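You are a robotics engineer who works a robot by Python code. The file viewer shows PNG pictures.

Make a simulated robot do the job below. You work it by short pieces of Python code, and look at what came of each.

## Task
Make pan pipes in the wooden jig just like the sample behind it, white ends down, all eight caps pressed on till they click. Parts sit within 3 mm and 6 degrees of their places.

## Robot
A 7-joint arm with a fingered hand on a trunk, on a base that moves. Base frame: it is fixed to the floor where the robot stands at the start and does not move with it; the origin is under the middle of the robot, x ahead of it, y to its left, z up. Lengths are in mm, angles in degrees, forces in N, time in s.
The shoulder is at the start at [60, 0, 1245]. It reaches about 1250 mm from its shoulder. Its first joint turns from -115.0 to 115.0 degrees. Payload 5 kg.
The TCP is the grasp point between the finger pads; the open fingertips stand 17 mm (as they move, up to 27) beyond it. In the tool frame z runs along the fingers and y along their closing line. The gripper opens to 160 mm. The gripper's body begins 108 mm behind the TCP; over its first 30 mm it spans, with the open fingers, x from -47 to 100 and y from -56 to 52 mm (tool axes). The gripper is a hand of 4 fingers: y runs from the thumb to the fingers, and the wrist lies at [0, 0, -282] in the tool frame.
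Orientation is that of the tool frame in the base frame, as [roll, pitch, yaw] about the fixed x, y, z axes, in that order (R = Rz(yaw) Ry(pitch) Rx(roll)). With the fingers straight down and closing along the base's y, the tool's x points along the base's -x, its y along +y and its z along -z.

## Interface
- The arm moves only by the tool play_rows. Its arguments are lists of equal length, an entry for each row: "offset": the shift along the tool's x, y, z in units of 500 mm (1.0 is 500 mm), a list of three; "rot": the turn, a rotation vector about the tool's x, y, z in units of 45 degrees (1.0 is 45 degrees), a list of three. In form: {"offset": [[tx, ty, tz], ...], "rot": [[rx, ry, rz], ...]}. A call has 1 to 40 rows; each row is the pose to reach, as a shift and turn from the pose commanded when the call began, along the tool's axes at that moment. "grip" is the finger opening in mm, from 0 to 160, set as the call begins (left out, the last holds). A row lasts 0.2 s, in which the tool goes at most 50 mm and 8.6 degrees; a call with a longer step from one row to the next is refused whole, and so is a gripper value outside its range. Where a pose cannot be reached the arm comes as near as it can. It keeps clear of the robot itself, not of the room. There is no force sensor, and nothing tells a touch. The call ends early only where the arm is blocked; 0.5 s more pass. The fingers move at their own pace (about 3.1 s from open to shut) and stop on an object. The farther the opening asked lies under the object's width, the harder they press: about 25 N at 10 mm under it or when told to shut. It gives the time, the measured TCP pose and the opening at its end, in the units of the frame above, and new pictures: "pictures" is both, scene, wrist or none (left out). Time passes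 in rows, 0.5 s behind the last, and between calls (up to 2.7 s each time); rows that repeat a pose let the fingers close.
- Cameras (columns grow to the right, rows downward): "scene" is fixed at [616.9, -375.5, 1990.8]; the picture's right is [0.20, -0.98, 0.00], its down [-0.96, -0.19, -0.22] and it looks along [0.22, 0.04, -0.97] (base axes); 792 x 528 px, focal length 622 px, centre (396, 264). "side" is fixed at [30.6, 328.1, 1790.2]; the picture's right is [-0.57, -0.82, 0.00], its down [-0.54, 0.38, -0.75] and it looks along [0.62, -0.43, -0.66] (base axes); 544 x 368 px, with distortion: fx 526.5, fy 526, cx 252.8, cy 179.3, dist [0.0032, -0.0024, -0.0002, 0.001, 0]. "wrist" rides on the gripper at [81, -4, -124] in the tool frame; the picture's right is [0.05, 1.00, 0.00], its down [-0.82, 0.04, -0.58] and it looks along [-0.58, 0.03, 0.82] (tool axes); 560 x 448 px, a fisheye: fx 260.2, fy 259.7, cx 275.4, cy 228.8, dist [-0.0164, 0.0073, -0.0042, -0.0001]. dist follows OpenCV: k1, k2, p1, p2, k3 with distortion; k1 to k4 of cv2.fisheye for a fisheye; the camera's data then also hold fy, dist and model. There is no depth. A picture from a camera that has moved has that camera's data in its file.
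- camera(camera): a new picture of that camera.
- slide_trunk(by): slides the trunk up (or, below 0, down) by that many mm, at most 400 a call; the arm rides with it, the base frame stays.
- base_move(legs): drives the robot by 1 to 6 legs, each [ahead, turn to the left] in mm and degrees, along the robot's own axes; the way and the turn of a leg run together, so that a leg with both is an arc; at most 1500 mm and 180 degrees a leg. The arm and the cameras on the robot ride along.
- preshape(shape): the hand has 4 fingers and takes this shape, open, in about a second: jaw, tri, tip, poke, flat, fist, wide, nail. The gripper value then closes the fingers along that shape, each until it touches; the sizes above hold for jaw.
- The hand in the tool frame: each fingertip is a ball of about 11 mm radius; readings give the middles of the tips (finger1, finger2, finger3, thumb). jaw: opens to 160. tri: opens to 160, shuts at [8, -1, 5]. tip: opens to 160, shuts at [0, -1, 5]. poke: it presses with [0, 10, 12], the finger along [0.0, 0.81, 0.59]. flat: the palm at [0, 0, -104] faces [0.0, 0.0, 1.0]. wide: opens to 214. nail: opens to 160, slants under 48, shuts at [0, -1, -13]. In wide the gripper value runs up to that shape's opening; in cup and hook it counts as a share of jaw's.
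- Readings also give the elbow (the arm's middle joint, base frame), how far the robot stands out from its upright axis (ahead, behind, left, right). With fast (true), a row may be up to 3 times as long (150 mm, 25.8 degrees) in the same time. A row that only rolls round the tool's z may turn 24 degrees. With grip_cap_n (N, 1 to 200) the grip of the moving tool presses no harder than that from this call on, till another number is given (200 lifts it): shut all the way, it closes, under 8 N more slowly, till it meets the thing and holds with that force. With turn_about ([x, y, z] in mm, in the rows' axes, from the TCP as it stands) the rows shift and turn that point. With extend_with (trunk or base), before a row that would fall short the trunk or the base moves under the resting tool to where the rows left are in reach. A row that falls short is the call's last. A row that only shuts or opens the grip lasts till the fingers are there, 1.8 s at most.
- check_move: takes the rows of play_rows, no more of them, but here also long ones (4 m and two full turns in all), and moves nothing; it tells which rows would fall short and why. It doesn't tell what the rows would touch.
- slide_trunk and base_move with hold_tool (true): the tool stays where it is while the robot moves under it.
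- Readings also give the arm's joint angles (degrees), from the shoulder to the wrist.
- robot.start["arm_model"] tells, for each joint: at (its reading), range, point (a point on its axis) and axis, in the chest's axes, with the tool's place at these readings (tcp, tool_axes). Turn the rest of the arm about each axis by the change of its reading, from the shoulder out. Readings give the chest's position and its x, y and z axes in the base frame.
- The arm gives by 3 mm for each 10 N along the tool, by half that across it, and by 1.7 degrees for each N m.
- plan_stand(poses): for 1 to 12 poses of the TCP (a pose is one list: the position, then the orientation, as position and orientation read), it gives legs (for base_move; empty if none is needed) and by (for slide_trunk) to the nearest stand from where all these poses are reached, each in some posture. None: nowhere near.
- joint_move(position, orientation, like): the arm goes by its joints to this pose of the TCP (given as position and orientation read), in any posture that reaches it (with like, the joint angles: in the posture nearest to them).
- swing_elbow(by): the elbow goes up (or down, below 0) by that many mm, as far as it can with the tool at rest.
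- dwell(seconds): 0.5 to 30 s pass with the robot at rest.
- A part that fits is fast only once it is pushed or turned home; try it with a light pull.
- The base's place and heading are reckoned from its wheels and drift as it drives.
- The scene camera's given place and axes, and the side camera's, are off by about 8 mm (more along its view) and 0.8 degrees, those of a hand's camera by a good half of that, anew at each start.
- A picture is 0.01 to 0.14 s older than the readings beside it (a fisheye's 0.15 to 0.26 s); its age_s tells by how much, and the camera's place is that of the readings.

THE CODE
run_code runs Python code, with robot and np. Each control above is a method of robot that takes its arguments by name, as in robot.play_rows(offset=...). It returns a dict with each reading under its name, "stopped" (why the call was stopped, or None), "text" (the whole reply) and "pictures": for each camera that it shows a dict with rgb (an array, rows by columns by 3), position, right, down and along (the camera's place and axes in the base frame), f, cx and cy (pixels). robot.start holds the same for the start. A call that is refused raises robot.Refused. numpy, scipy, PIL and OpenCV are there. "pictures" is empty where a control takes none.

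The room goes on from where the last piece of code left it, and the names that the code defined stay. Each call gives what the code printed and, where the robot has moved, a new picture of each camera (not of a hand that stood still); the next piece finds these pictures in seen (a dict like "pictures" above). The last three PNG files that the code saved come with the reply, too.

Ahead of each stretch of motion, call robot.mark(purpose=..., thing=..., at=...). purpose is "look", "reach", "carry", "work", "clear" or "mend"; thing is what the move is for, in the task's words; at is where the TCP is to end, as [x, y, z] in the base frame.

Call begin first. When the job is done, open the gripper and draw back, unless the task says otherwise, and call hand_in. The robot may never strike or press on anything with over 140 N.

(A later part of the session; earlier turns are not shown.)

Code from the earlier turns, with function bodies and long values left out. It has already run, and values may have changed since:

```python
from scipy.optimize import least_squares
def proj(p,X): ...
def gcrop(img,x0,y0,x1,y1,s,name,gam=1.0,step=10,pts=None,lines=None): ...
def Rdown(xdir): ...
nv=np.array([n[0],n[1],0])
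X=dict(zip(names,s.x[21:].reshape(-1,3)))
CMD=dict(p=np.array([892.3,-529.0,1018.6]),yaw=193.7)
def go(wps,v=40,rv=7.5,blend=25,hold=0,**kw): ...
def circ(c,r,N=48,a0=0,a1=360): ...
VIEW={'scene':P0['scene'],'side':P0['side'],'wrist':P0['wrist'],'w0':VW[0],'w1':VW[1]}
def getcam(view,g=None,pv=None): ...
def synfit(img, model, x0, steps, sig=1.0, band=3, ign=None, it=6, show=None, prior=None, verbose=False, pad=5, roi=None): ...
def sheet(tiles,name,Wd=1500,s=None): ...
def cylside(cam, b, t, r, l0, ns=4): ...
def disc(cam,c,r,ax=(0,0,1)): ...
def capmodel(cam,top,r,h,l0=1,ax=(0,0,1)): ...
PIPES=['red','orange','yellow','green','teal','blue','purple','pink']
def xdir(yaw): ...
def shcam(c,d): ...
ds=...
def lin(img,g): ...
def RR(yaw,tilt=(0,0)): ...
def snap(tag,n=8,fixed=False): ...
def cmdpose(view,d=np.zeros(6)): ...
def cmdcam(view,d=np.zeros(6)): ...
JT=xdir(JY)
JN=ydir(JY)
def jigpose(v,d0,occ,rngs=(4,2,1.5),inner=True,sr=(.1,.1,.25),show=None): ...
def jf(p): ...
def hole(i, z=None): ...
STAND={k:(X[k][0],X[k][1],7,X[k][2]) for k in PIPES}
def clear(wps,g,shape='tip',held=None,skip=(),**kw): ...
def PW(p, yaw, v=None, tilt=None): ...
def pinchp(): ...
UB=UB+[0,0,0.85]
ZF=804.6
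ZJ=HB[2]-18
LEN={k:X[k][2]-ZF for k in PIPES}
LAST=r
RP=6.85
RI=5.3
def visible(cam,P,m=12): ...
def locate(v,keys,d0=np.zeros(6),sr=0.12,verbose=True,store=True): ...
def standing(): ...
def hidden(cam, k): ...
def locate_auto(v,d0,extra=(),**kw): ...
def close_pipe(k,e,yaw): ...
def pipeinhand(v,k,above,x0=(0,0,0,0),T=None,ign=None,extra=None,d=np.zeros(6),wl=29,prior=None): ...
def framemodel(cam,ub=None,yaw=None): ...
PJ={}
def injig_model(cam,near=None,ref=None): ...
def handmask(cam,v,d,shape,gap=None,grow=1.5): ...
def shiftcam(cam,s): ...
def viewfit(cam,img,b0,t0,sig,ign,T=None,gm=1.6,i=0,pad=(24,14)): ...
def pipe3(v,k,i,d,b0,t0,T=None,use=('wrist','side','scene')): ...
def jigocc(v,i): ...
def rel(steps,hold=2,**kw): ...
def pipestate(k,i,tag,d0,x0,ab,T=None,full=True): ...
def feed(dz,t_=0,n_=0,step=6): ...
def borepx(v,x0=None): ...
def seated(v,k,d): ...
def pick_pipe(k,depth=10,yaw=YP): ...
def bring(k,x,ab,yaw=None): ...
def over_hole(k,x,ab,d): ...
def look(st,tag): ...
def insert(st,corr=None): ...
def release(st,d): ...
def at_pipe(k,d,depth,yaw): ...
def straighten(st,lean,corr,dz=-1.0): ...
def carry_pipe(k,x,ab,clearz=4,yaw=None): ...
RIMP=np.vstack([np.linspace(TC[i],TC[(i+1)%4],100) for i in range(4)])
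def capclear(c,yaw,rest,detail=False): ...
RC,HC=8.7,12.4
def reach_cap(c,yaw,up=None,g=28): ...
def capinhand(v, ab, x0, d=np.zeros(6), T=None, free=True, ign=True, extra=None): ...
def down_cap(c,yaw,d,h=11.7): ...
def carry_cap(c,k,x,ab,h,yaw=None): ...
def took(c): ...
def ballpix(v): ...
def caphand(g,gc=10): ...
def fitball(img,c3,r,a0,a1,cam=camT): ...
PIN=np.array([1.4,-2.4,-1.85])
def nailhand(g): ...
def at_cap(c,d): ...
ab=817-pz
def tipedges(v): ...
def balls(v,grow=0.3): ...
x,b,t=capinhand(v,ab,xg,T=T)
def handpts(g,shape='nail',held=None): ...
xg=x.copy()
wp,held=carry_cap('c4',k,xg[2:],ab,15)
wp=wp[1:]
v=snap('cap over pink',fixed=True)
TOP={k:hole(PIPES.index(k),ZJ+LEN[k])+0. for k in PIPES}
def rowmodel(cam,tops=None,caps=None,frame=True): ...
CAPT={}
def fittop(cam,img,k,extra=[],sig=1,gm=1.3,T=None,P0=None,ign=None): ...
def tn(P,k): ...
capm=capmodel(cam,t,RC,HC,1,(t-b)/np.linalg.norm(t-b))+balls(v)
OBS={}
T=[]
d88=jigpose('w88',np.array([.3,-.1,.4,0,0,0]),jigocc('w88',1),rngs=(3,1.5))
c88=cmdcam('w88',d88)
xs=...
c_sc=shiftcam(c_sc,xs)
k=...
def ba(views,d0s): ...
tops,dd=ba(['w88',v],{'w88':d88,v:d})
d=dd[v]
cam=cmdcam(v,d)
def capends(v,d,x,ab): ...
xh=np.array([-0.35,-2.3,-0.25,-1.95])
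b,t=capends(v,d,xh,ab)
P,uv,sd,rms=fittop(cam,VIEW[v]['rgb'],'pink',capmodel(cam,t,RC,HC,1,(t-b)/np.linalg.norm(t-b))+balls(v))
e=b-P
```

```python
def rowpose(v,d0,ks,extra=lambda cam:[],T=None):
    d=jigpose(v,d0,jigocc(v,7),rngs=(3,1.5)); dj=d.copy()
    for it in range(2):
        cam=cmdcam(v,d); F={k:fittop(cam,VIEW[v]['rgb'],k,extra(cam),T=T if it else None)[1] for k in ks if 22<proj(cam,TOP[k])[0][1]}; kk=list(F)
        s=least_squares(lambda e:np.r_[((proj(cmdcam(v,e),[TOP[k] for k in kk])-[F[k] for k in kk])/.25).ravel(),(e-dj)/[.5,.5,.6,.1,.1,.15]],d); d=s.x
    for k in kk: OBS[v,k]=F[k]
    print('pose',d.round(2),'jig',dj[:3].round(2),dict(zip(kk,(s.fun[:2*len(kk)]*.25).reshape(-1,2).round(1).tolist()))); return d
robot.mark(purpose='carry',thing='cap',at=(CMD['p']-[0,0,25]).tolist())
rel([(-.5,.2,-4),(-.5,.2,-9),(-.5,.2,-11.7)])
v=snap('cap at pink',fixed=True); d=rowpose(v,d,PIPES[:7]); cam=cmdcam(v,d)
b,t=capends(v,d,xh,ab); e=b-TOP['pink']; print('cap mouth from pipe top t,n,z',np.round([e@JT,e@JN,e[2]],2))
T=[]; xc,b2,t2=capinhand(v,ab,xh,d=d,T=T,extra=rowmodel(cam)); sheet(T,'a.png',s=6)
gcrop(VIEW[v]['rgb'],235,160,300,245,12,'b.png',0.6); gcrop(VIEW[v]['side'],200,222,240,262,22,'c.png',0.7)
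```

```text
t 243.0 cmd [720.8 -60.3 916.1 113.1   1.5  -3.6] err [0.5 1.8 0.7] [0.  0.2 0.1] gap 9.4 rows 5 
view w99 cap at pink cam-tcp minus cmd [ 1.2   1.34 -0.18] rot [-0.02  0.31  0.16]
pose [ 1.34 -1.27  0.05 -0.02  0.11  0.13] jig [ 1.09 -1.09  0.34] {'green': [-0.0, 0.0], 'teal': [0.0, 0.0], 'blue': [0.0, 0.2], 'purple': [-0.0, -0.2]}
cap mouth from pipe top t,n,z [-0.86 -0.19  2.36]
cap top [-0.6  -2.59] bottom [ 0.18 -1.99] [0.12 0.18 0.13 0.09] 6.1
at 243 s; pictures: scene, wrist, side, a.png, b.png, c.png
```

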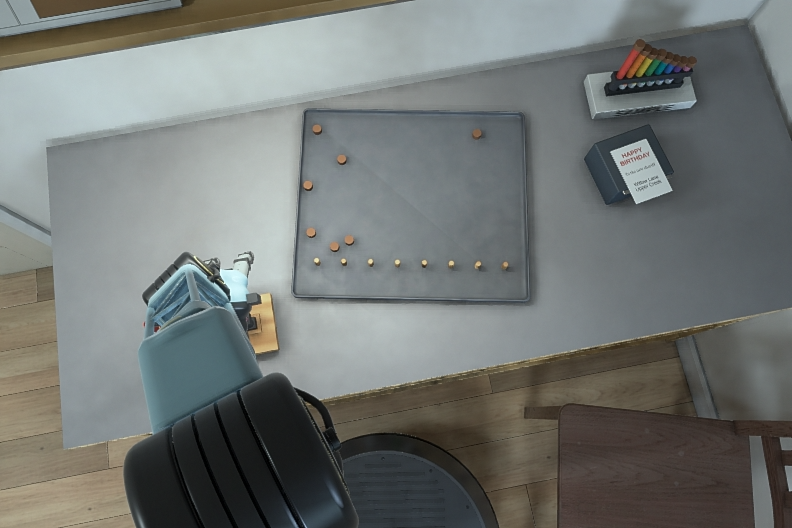

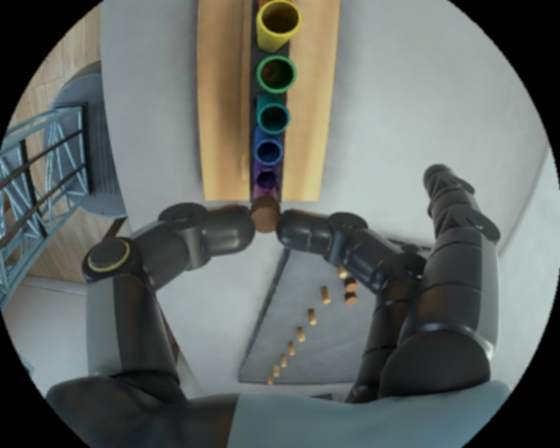

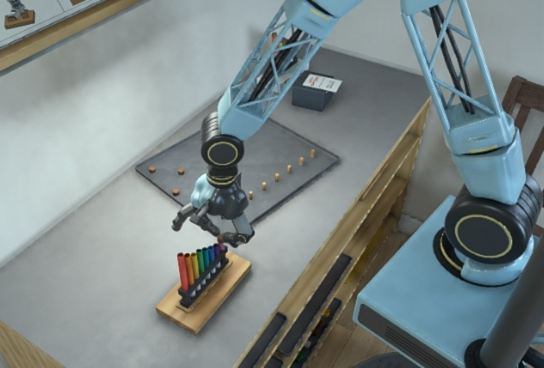

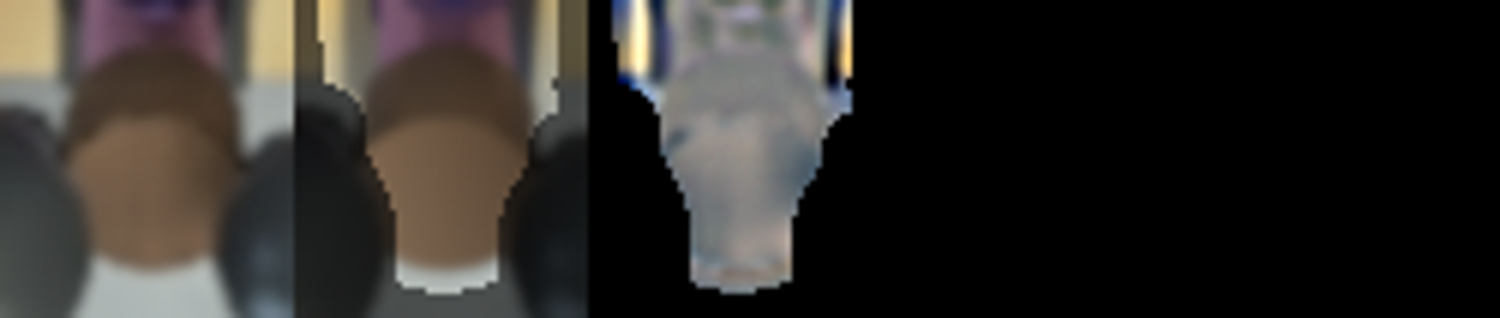

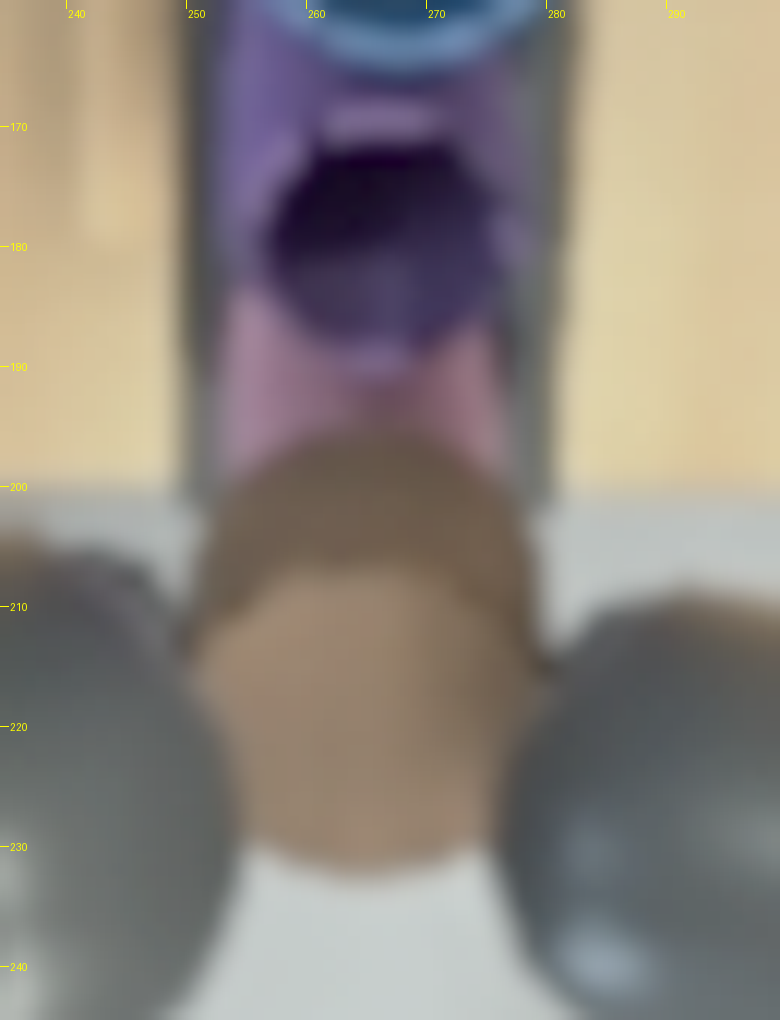

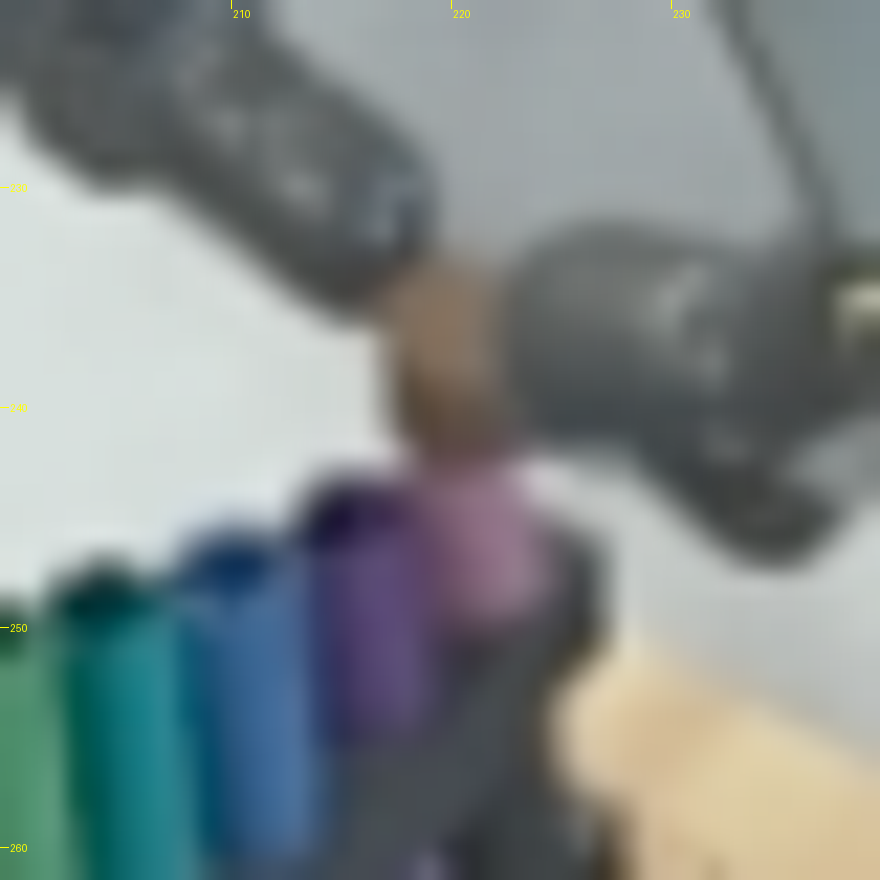

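```python
def caplook(k,tag,d,xh,ab,ks=None):
    i=PIPES.index(k); v=snap(k+' cap '+tag,fixed=True); d=rowpose(v,d,ks or PIPES[:i]); cam=cmdcam(v,d)
    b,t=capends(v,d,xh,ab); e=b-TOP[k]; print('mouth (if unmoved in hand) t,n,z',np.round([e@JT,e@JN,e[2]],2),'gap',LAST['finger_gap'])
    T=[]; xc,b2,t2=capinhand(v,ab,xh,d=d,T=T,extra=rowmodel(cam)); sheet(T,'a.png',s=6)
    gcrop(VIEW[v]['rgb'],235,160,300,245,12,'b.png',0.6); u=proj(shcam(getcam('side'),ds),TOP[k])[0].astype(int); gcrop(VIEW[v]['side'],u[0]-20,u[1]-18,u[0]+20,u[1]+22,22,'c.png',0.7); return v,d,xc,e
robot.mark(purpose='work',thing='cap',at=(CMD['p']-[0,0,14]).tolist())
rel([(.7,.1,-.5),(.7,.1,-2),(.7,.1,-4),(.7,.1,-6)])
v,d,xc,e=caplook('pink','started',d,xh,ab)
```

```text
t 244.4 cmd [720.6 -59.6 910.1 113.1   1.5  -3.6] err [ 0.1  1.7 -0.3] [ 0.   0.2 -0.1] gap 9.4 rows 6 
view w100 pink cap started cam-tcp minus cmd [ 0.28  2.64 -0.45] rot [-0.07  0.22  0.16]
pose [ 0.6  -0.49  0.42  0.01  0.1   0.09] jig [ 0.34 -0.19  0.79] {'green': [-0.0, -0.0], 'teal': [0.0, 0.1], 'blue': [-0.0, 0.1], 'purple': [-0.0, -0.3]}
mouth (if unmoved in hand) t,n,z [ 0.85 -0.46 -3.28] gap 9.4
cap top [-0.31 -2.27] bottom [ 0.16 -2.43] [0.12 0.19 0.16 0.25] 7.1
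at 244 s; pictures: scene, wrist, side, a.png, b.png, c.png
```

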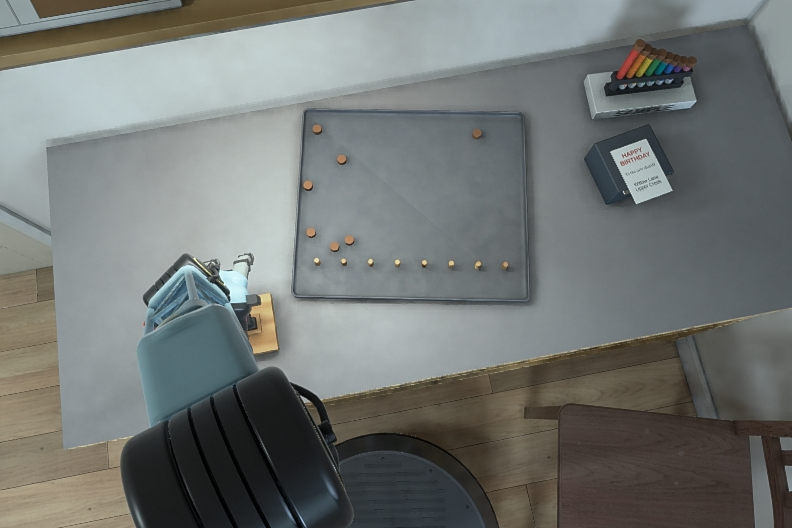

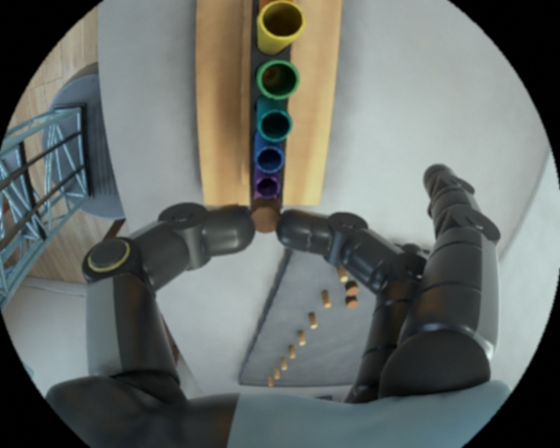

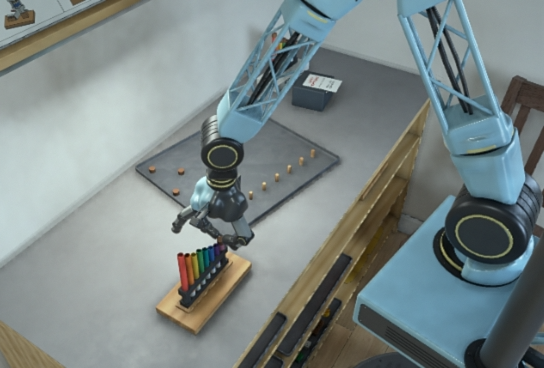

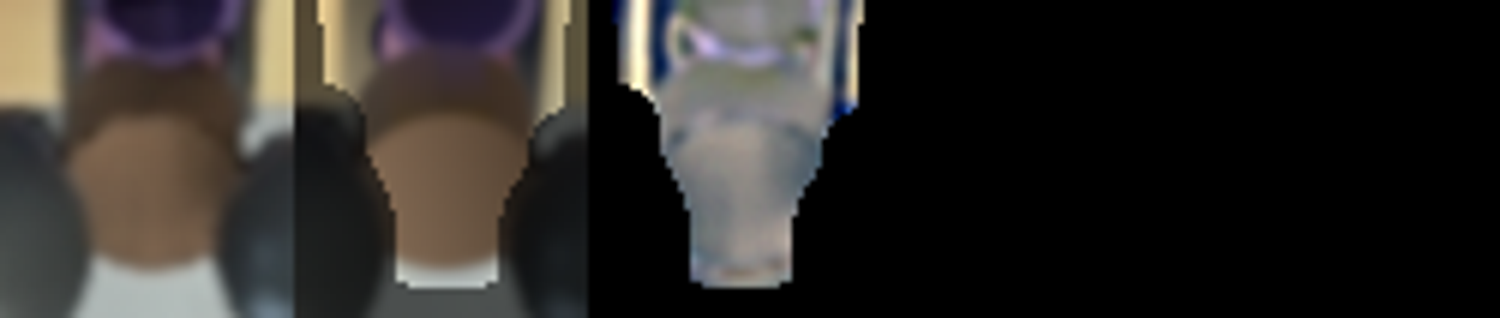

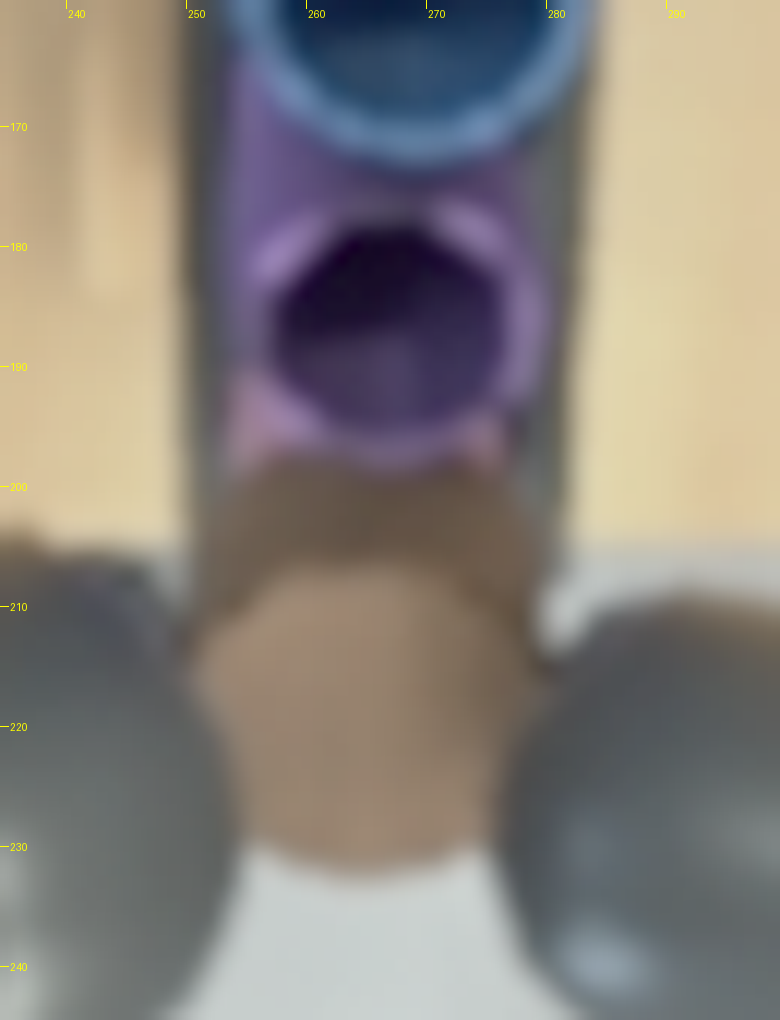

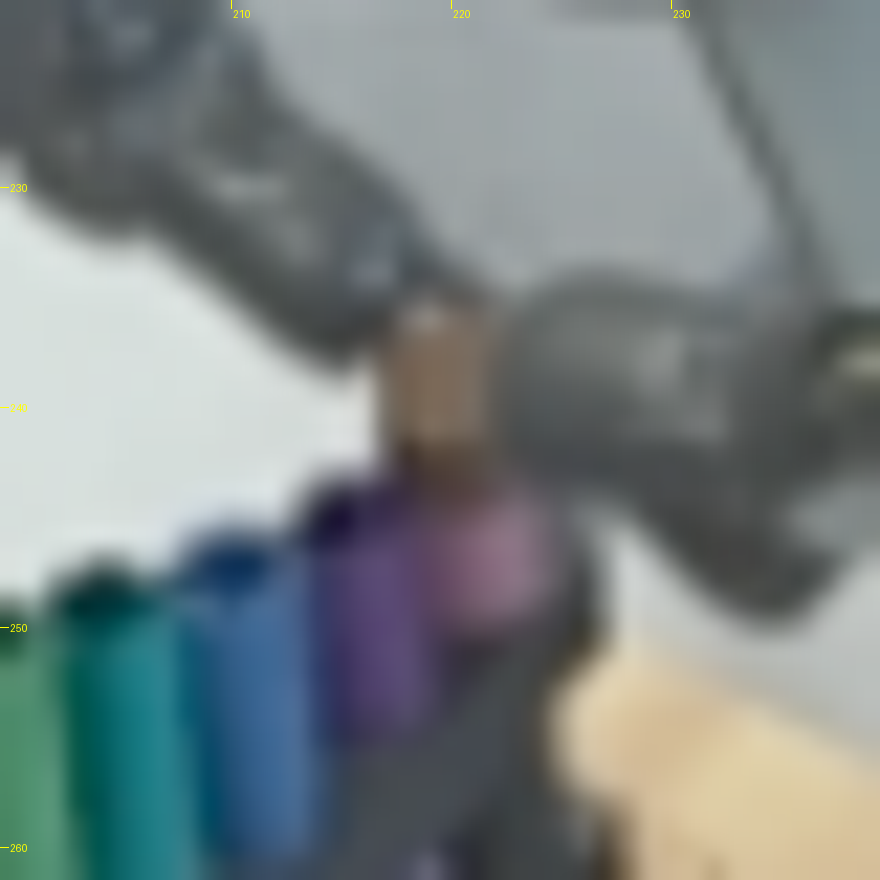

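```python
rel([(-.4,.2,-2),(-.4,.2,-4),(-.4,.2,-6)],grip=0,grip_cap_n=15)
v,d,xc,e=caplook('pink','9 mm',d,xh,ab)
```

```text
t 245.5 cmd [721.  -59.9 904.1 113.1   1.5  -3.6] err [-0.4  2.1  1.9] [ 0.   0.2 -0.1] gap 7.4 rows 5 
view w101 pink cap 9 mm cam-tcp minus cmd [-0.84  2.27  1.07] rot [-0.05  0.3   0.16]
pose [ 0.68 -0.76  1.41 -0.03  0.13  0.06] jig [ 0.72 -0.77  1.85] {'green': [0.1, 0.0], 'teal': [-0.1, 0.0], 'blue': [0.0, 0.2], 'purple': [-0.0, -0.3]}
mouth (if unmoved in hand) t,n,z [ 0.17 -0.29 -8.28] gap 7.4
cap top [-0.03 -1.92] bottom [ 0.41 -3.28] [0.15 0.26 0.21 0.32] 8.7
at 246 s; pictures: scene, wrist, side, a.png, b.png, c.png
```

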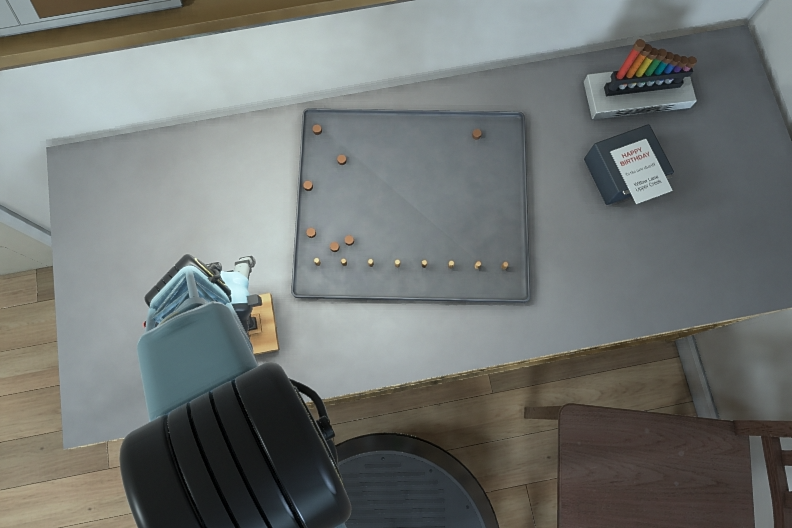

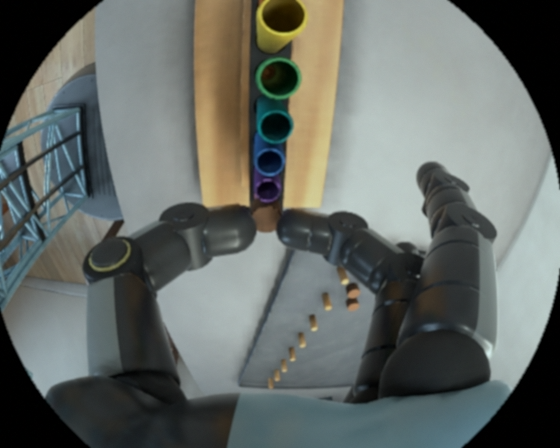

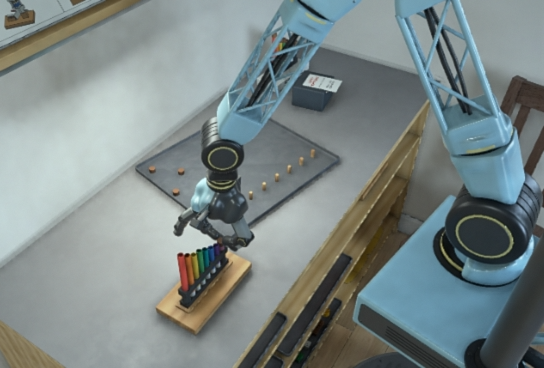

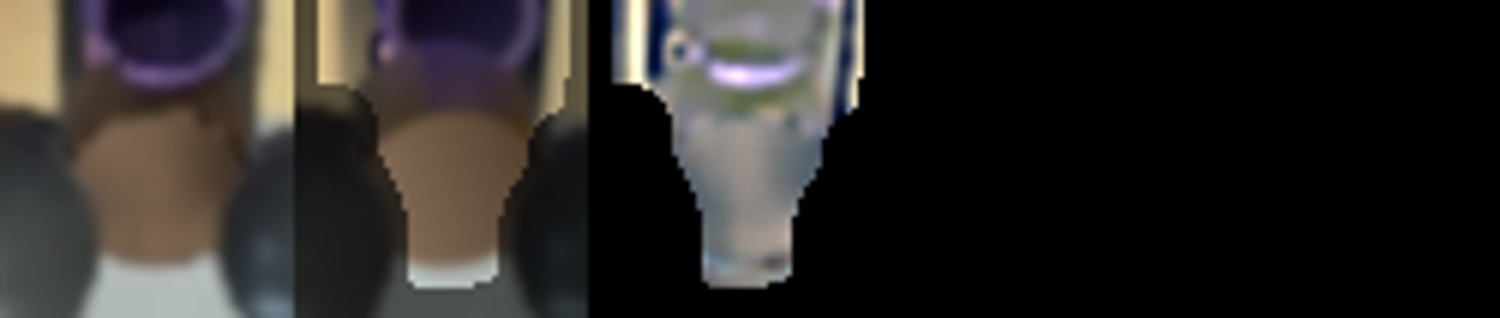

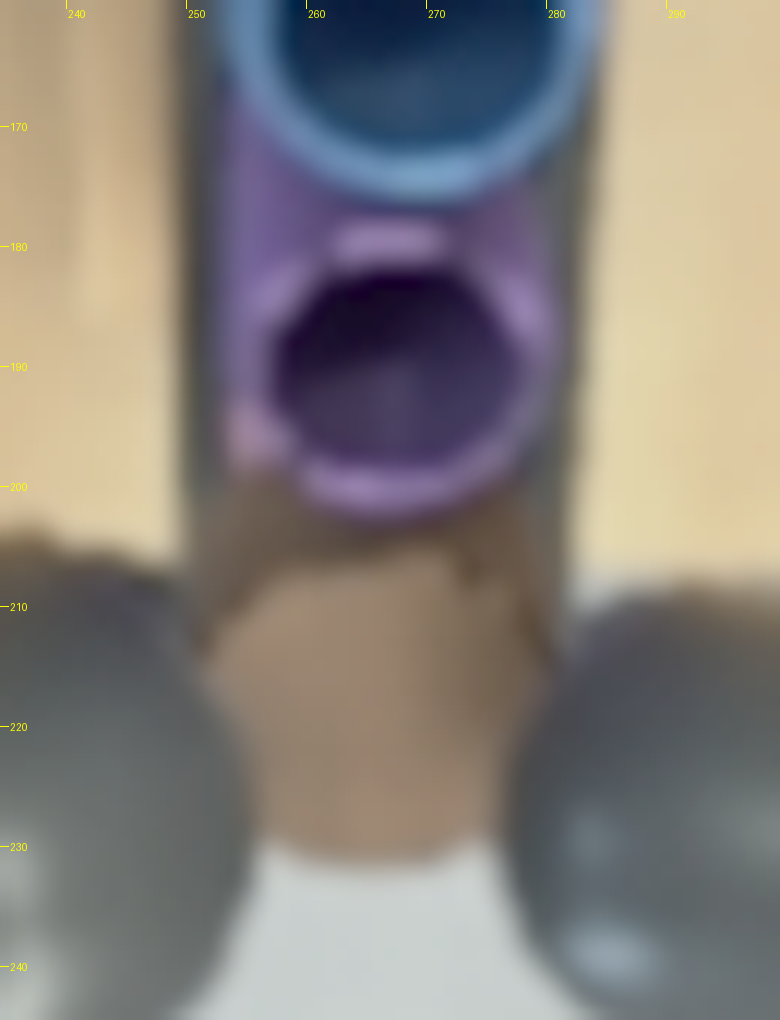

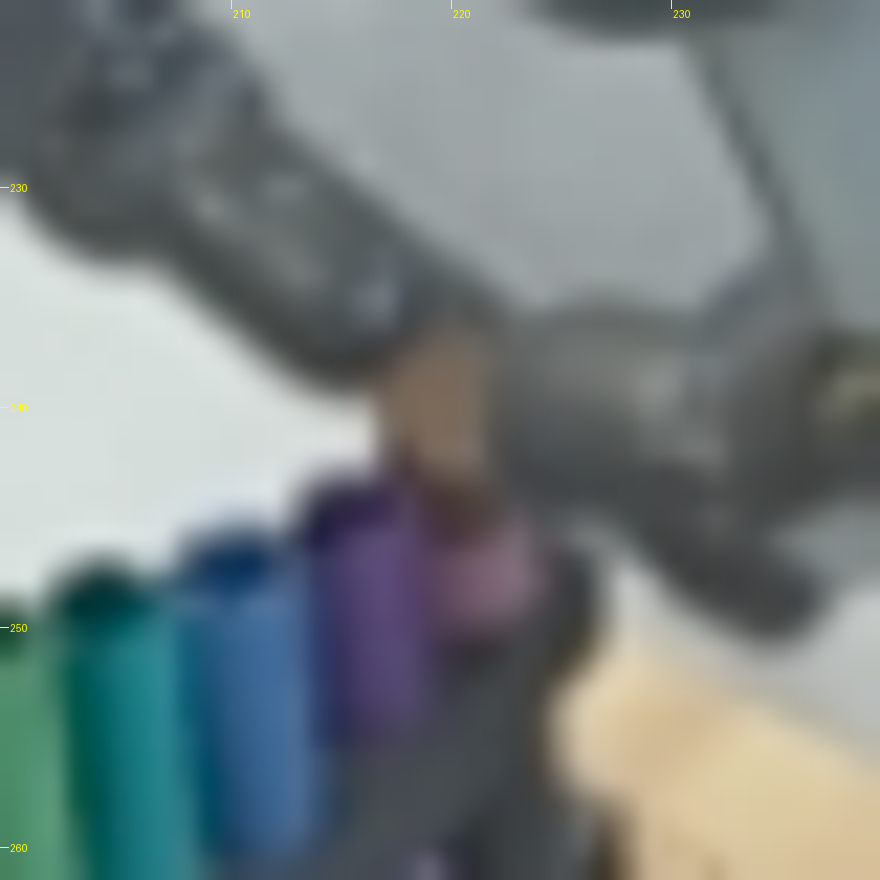

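```python
rel([(0,0,-2),(0,0,-4),(0,0,-6)],grip=0,grip_cap_n=20)
v,d,xc,e=caplook('pink','press 1',d,xh,ab); print(LAST['fingertips'])
```

```text
t 246.6 cmd [721.  -59.9 898.1 113.1   1.5  -3.6] err [0.4 1.9 7.1] [ 0.1  0.1 -0.1] gap 9.0 rows 5 
view w102 pink cap press 1 cam-tcp minus cmd [-0.32  1.73  5.29] rot [-0.02  0.21  0.01]
pose [ 0.94 -1.23  6.1  -0.01  0.15 -0.06] jig [ 1.28 -0.83  6.62] {'green': [0.2, -0.0], 'teal': [0.0, 0.2], 'blue': [-0.2, 0.1], 'purple': [-0.2, -0.3]}
mouth (if unmoved in hand) t,n,z [-0.36 -0.24 -9.59] gap 9.0
cap top [-0.53 -1.6 ] bottom [-0.4  -3.47] [0.13 0.21 0.17 0.25] 8.0
[[29.6, 94.9, 4.4], [0.1, 15.3, -12.3], [-30.5, 95.8, 3.9], [0.0, -19.4, -13.2]]
at 247 s; pictures: scene, wrist, side, a.png, b.png, c.png
```

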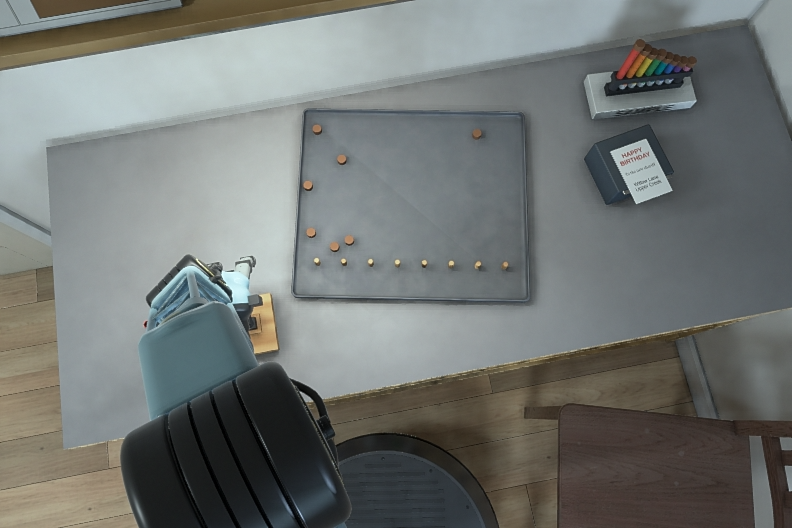

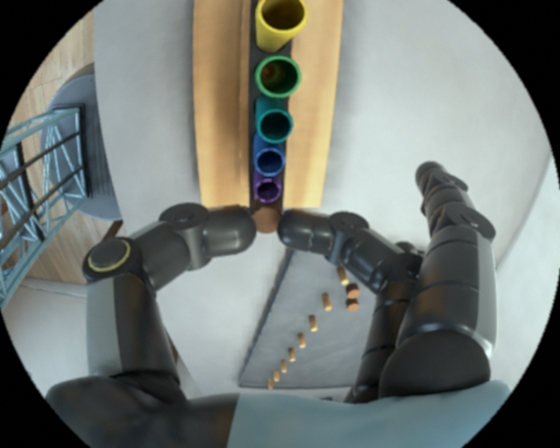

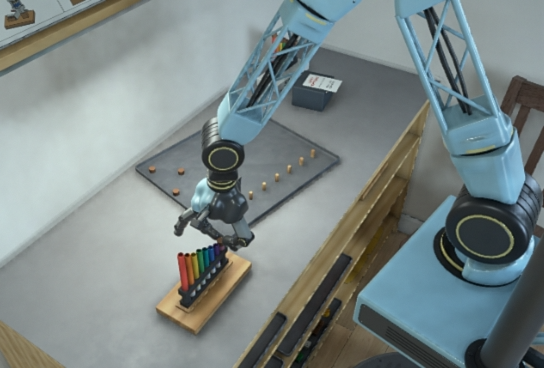

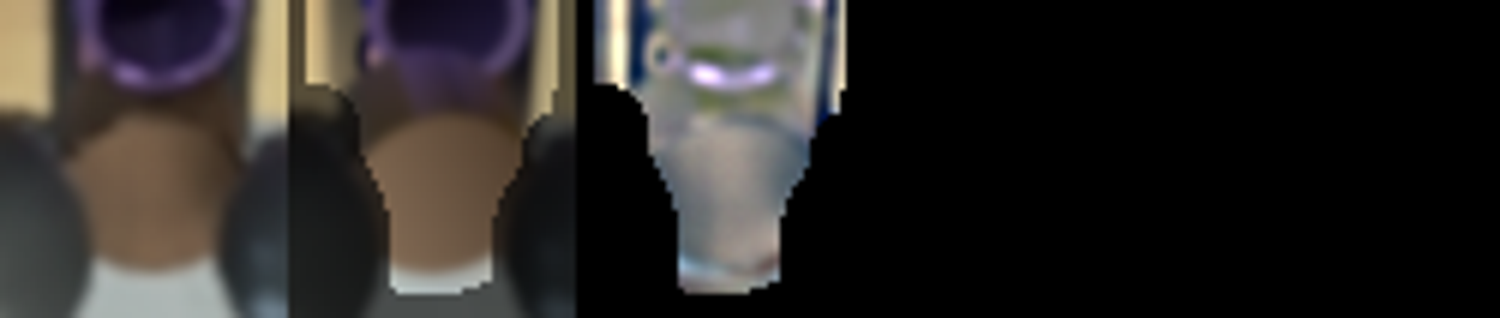

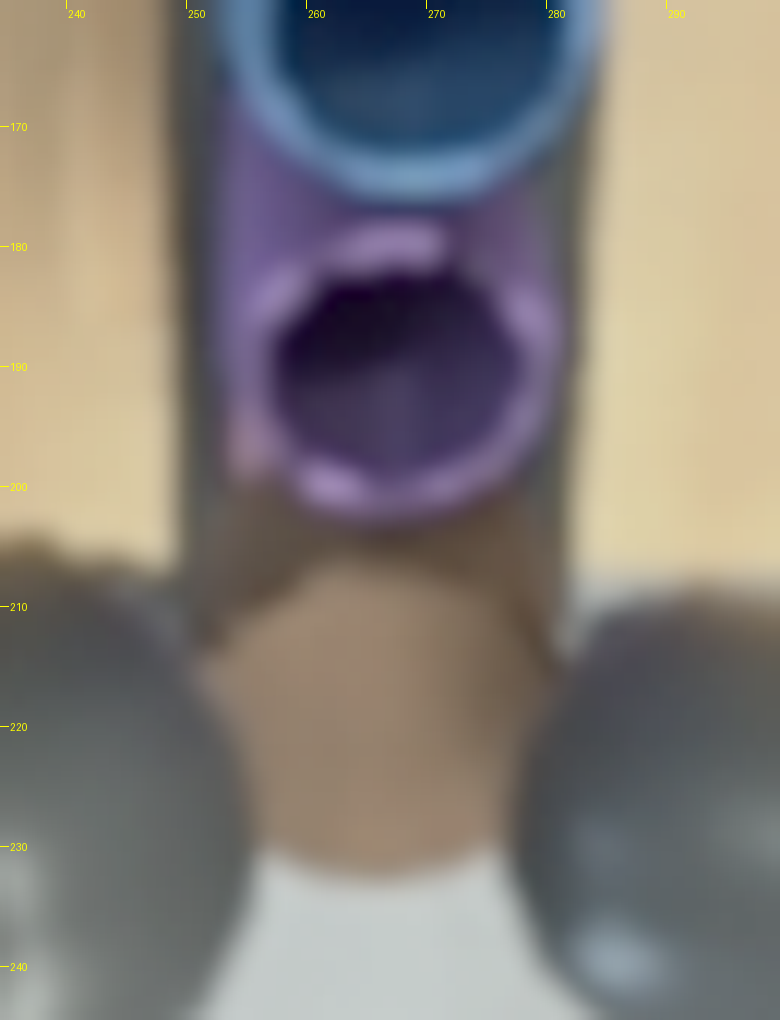

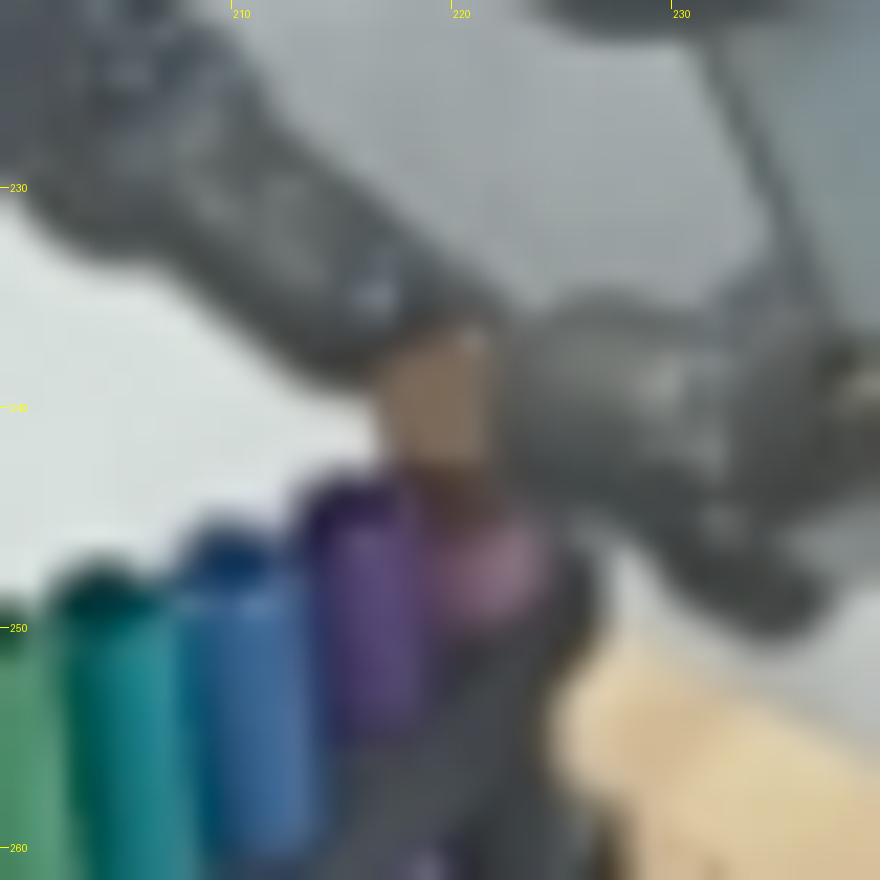

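```python
rel([(0,0,-2.5),(0,0,-5)],grip=0,grip_cap_n=30)
v,d,xc,e=caplook('pink','press 2',d,xh,ab); print(LAST['fingertips'])
```

```text
t 247.5 cmd [721.  -59.9 893.1 113.1   1.5  -3.6] err [0.9 3.2 9.7] [0.  0.2 0.2] gap 11.7 rows 4 
view w103 pink cap press 2 cam-tcp minus cmd [0.39 2.84 9.53] rot [0.06 0.17 0.19]
pose [ 0.6  -0.8  10.32 -0.02  0.22 -0.31] jig [ 1.28 -0.06 10.72] {'green': [0.2, 0.1], 'teal': [0.5, 0.0], 'blue': [-0.6, 0.2], 'purple': [-0.5, -0.3]}
mouth (if unmoved in hand) t,n,z [  0.18  -0.38 -10.37] gap 11.7
cap top [-1.4  -1.55] bottom [-1.41 -2.69] [0.11 0.15 0.16 0.26] 7.4
[[29.6, 94.9, 4.4], [0.0, 14.9, -12.9], [-30.5, 95.8, 3.9], [0.0, -18.4, -15.0]]
at 248 s; pictures: scene, wrist, side, a.png, b.png, c.png
```

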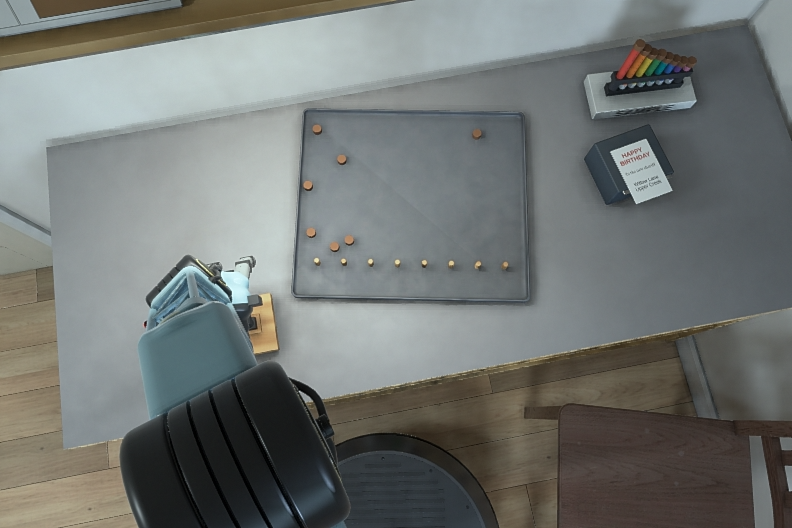

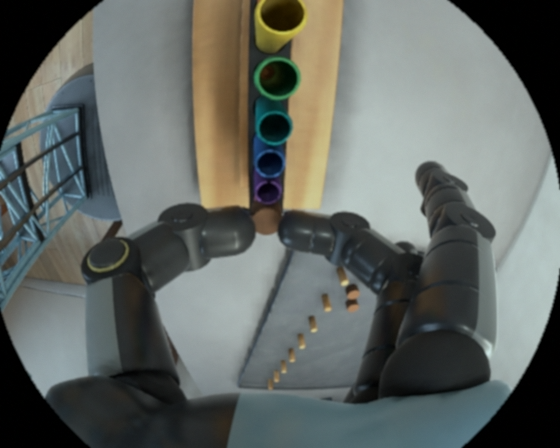

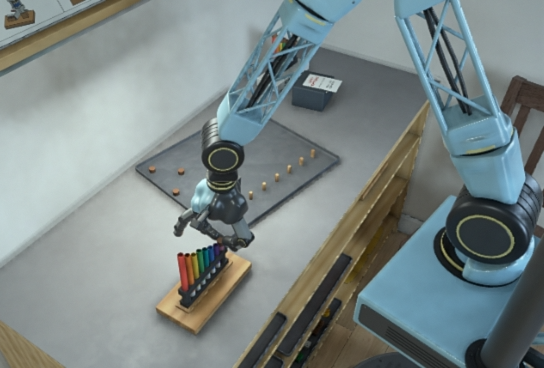

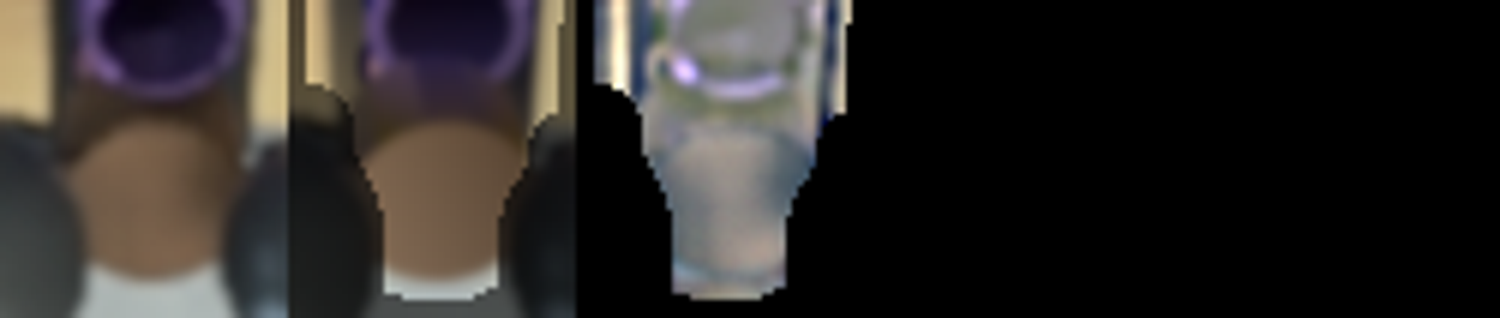

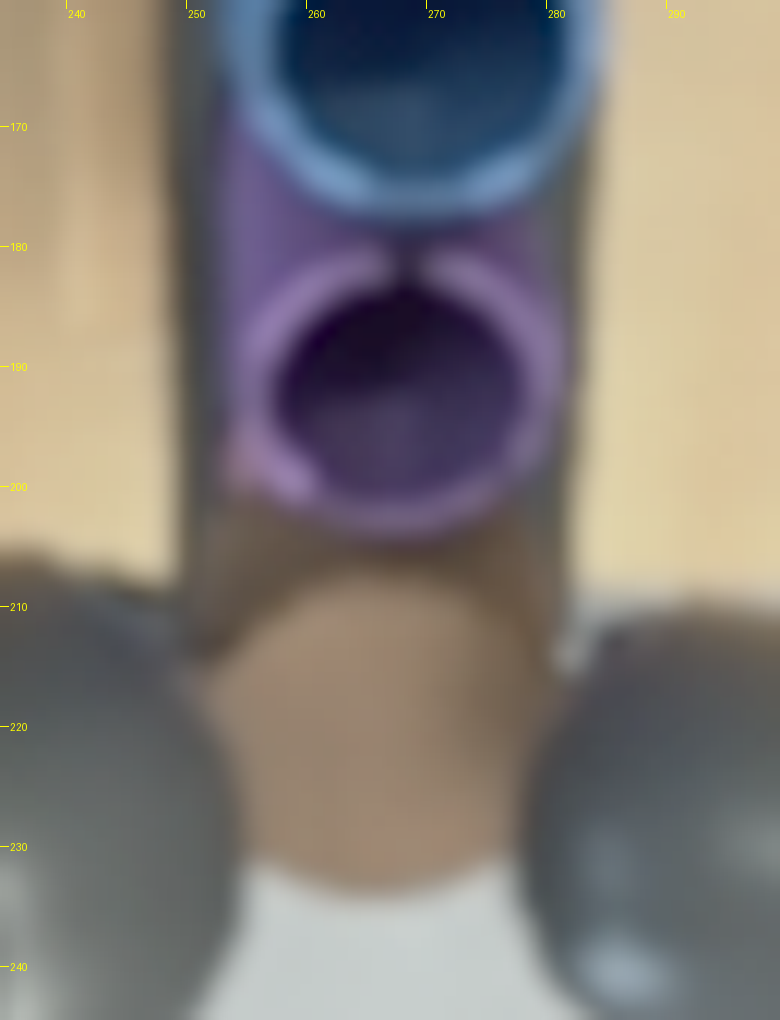

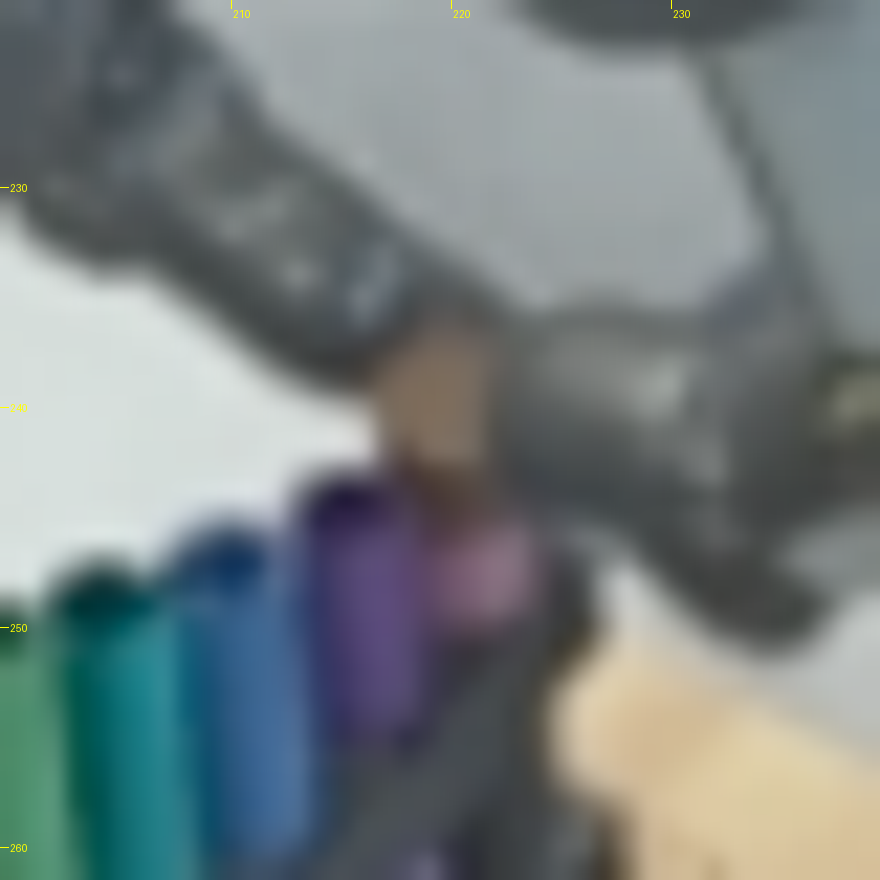

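```python
def capclear(c,yaw,rest,roll=-3.9,h=7.7):
    R_=RR(yaw,(roll*xdir(yaw))[:2]); tp=np.r_[X[c][:2],ZF+h]-R_@PIN; best={}
    ob={k:(*X[k][:2],8.7,817.) for k in rest if k!=c}; ob.update({k:s for k,s in STAND.items() if k[:3]=='peg'})
    for g in(24,16,9):
        H=nailhand(g)
        if g<20: H=np.vstack([H]+[[x_+1.4,y_,z_-2.75,12] for x_ in(-30,30) for y_,z_ in((104,0.5),(110,-4),(117,-9))])
        Pw=tp+H[:,:3]@R_.T
        for k,(x_,y_,r_,z_) in ob.items():
            d=np.hypot(np.maximum(np.hypot(Pw[:,0]-x_,Pw[:,1]-y_)-r_,0),np.maximum(Pw[:,2]-z_,0))-H[:,3]; best[k]=min(best.get(k,1e9),d.min())
        dd=np.hypot(np.maximum(np.linalg.norm(Pw[:,None,:2]-RIMP[None,:,:2],axis=2).min(1)-3,0),np.maximum(Pw[:,2]-815.5,0))-H[:,3]; best['rim']=min(best.get('rim',1e9),dd.min())
        best['wall']=min(best.get('wall',1e9),(1095-Pw@nv-H[:,3]).min()-8)
    k=min(best,key=best.get); return (best[k],k)
ys=np.arange(44,236,6)
print('      ',' '.join('%3d'%y for y in ys))
rest=['c3','c2','c5','c7','c6','c8','c1']
for j,c in enumerate(rest):
    for ro in(-3.9,-7):
        o=[capclear(c,y,rest[j:],ro) for y in ys]; print(c,'%3.0f'%ro,' '.join('%3.0f'%a[0] for a in o))
    print('      ',' '.join('%3s'%a[1].replace('peg_','')[:3] for a in o))
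```

```text
44  50  56  62  68  74  80  86  92  98 104 110 116 122 128 134 140 146 152 158 164 170 176 182 188 194 200 206 212 218 224 230
c3  -4  -2  -2  -2  -2  -2  -2  -6  -2  -6  -7  -1  -5  -3  -4  -8  -1  -1  -1  -2  -2  -2  -2  -2  -2  -2  -2  -2  -2  -2  -2  -2  -2
c3  -7  -4  -4  -4  -3  -3  -3  -3  -3  -2  -2   3  -1   1   0  -2   1  -1  -1  -2  -2  -2  -2  -2  -2  -2  -2  -2  -2  -2  -2  -2  -2
       rim rim rim rim rim rim rim rim rim rim  c1  c1  c1 rim rim rim rim rim rim rim rim rim rim rim rim rim rim rim rim rim rim rim
c2  -4  12   5   0  -4  -7  -8  -8  -8  -8  -7  -7  -8  -8  -8  -8  -8  -7  -2   2  -2  -7  -8  -4   1   5   6   2  -3  -7  -8  -2   3
c2  -7  15   9   4   1  -1  -2  -2  -2  -2  -2  -2  -2  -2  -2  -2  -2  -2   1   5   2  -2  -2   0   4   7   8   4   0  -2  -2   1   5
       rim rim rim rim rim rim rim rim rim rim rim rim rim rim rim rim rim rim rim rim rim rim rim rim rim rim rim rim rim rim rim rim
c5  -4  -1  -1  -1  -1  -0   0   1   3   3  -7  -7  -7  -9  -8  -5  -8  -1  -1  -2  -2  -2  -2  -1   1   1   1   1   1   2   2   3   3
c5  -7  -3  -3  -3  -3  -3  -2  -1   1   4  -1  -6 -10 -11 -10  -6  -2  -2  -4  -4  -5  -5  -4  -3  -2   2   2   3   3   3   3   4   5
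       rim rim rim rim rim rim rim rim yel rim yel yel yel yel yel rim  c7  c7  c7  c7  c7  c7  c7  c7  c7 rim rim rim rim rim rim rim
c7  -4 -13 -14 -14 -14 -13  -9  -5  -1   3   1  -3  -7 -11 -13 -14 -14 -14 -13 -10  -7  -8  -3   2   1  -1  -3  -3  -4  -4  -7  -7  -5
c7  -7 -13 -14 -14 -14 -13  -9  -5  -1   4   2  -2  -6 -10 -13 -14 -14 -13 -12  -9  -5  -2  -2   0  -0  -2  -4  -5  -5  -5  -5  -5  -5
       yel yel yel yel yel yel yel yel yel blu blu blu blu blu blu blu blu blu blu blu red red red  c6  c6  c6  c6  c6  c6  c6  c6  c6
c6  -4  -0  -1   1  -1  -5 -10 -13 -14 -14 -13 -12  -8  -3   1   0  -4  -7  -8  -7  -8  -8  -7  -7  -7  -8  -8  -8  -7  -7  -8  -8  -7
c6  -7  -4  -4  -2  -1  -5 -10 -13 -14 -14 -13 -13  -8  -3   1  -1  -6 -10 -11  -9  -5  -2  -2  -2  -2  -2  -2  -2  -2  -2  -2  -2  -2
       yel yel yel blu blu blu blu blu blu blu blu blu blu blu red red red red red red rim rim rim rim rim rim rim rim rim rim rim rim
c8  -4  -5  -7  -7   1   9   8   3  -1  -4  -4  -4  -2  -3  -4  -4  -3  -1  -7  -7   2  11   3  -6  -8  -0  10  22  19  14  11   8   5
c8  -7  -1  -2  -2   3  11   9   4   0  -2  -3  -3  -1  -1  -3  -3  -2   1  -2  -1   5  13   5  -1  -2   3  12  21  17  13   9   6   3
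       rim rim rim rim rim wal wal wal wal wal wal wal wal wal wal wal wal rim rim rim rim rim rim rim rim rim rim rim rim rim rim rim
c1  -4 -24 -30 -40 -48 -56 -62 -68 -71 -74 -75 -74 -72 -73 -74 -75 -73 -71 -67 -62 -55 -47 -38 -28 -18  -6   2   2   2   2   3   3   0
c1  -7 -22 -29 -39 -48 -55 -61 -66 -70 -72 -73 -73 -71 -71 -73 -73 -72 -70 -66 -60 -54 -46 -38 -28 -17  -6   3   3   3   4   3  -0  -4
       wal wal wal wal wal wal wal wal wal wal wal wal wal wal wal wal wal wal wal wal wal wal wal wal wal rim rim rim rim wal wal wal
at 248 s; pictures: none, as the robot has not moved
```

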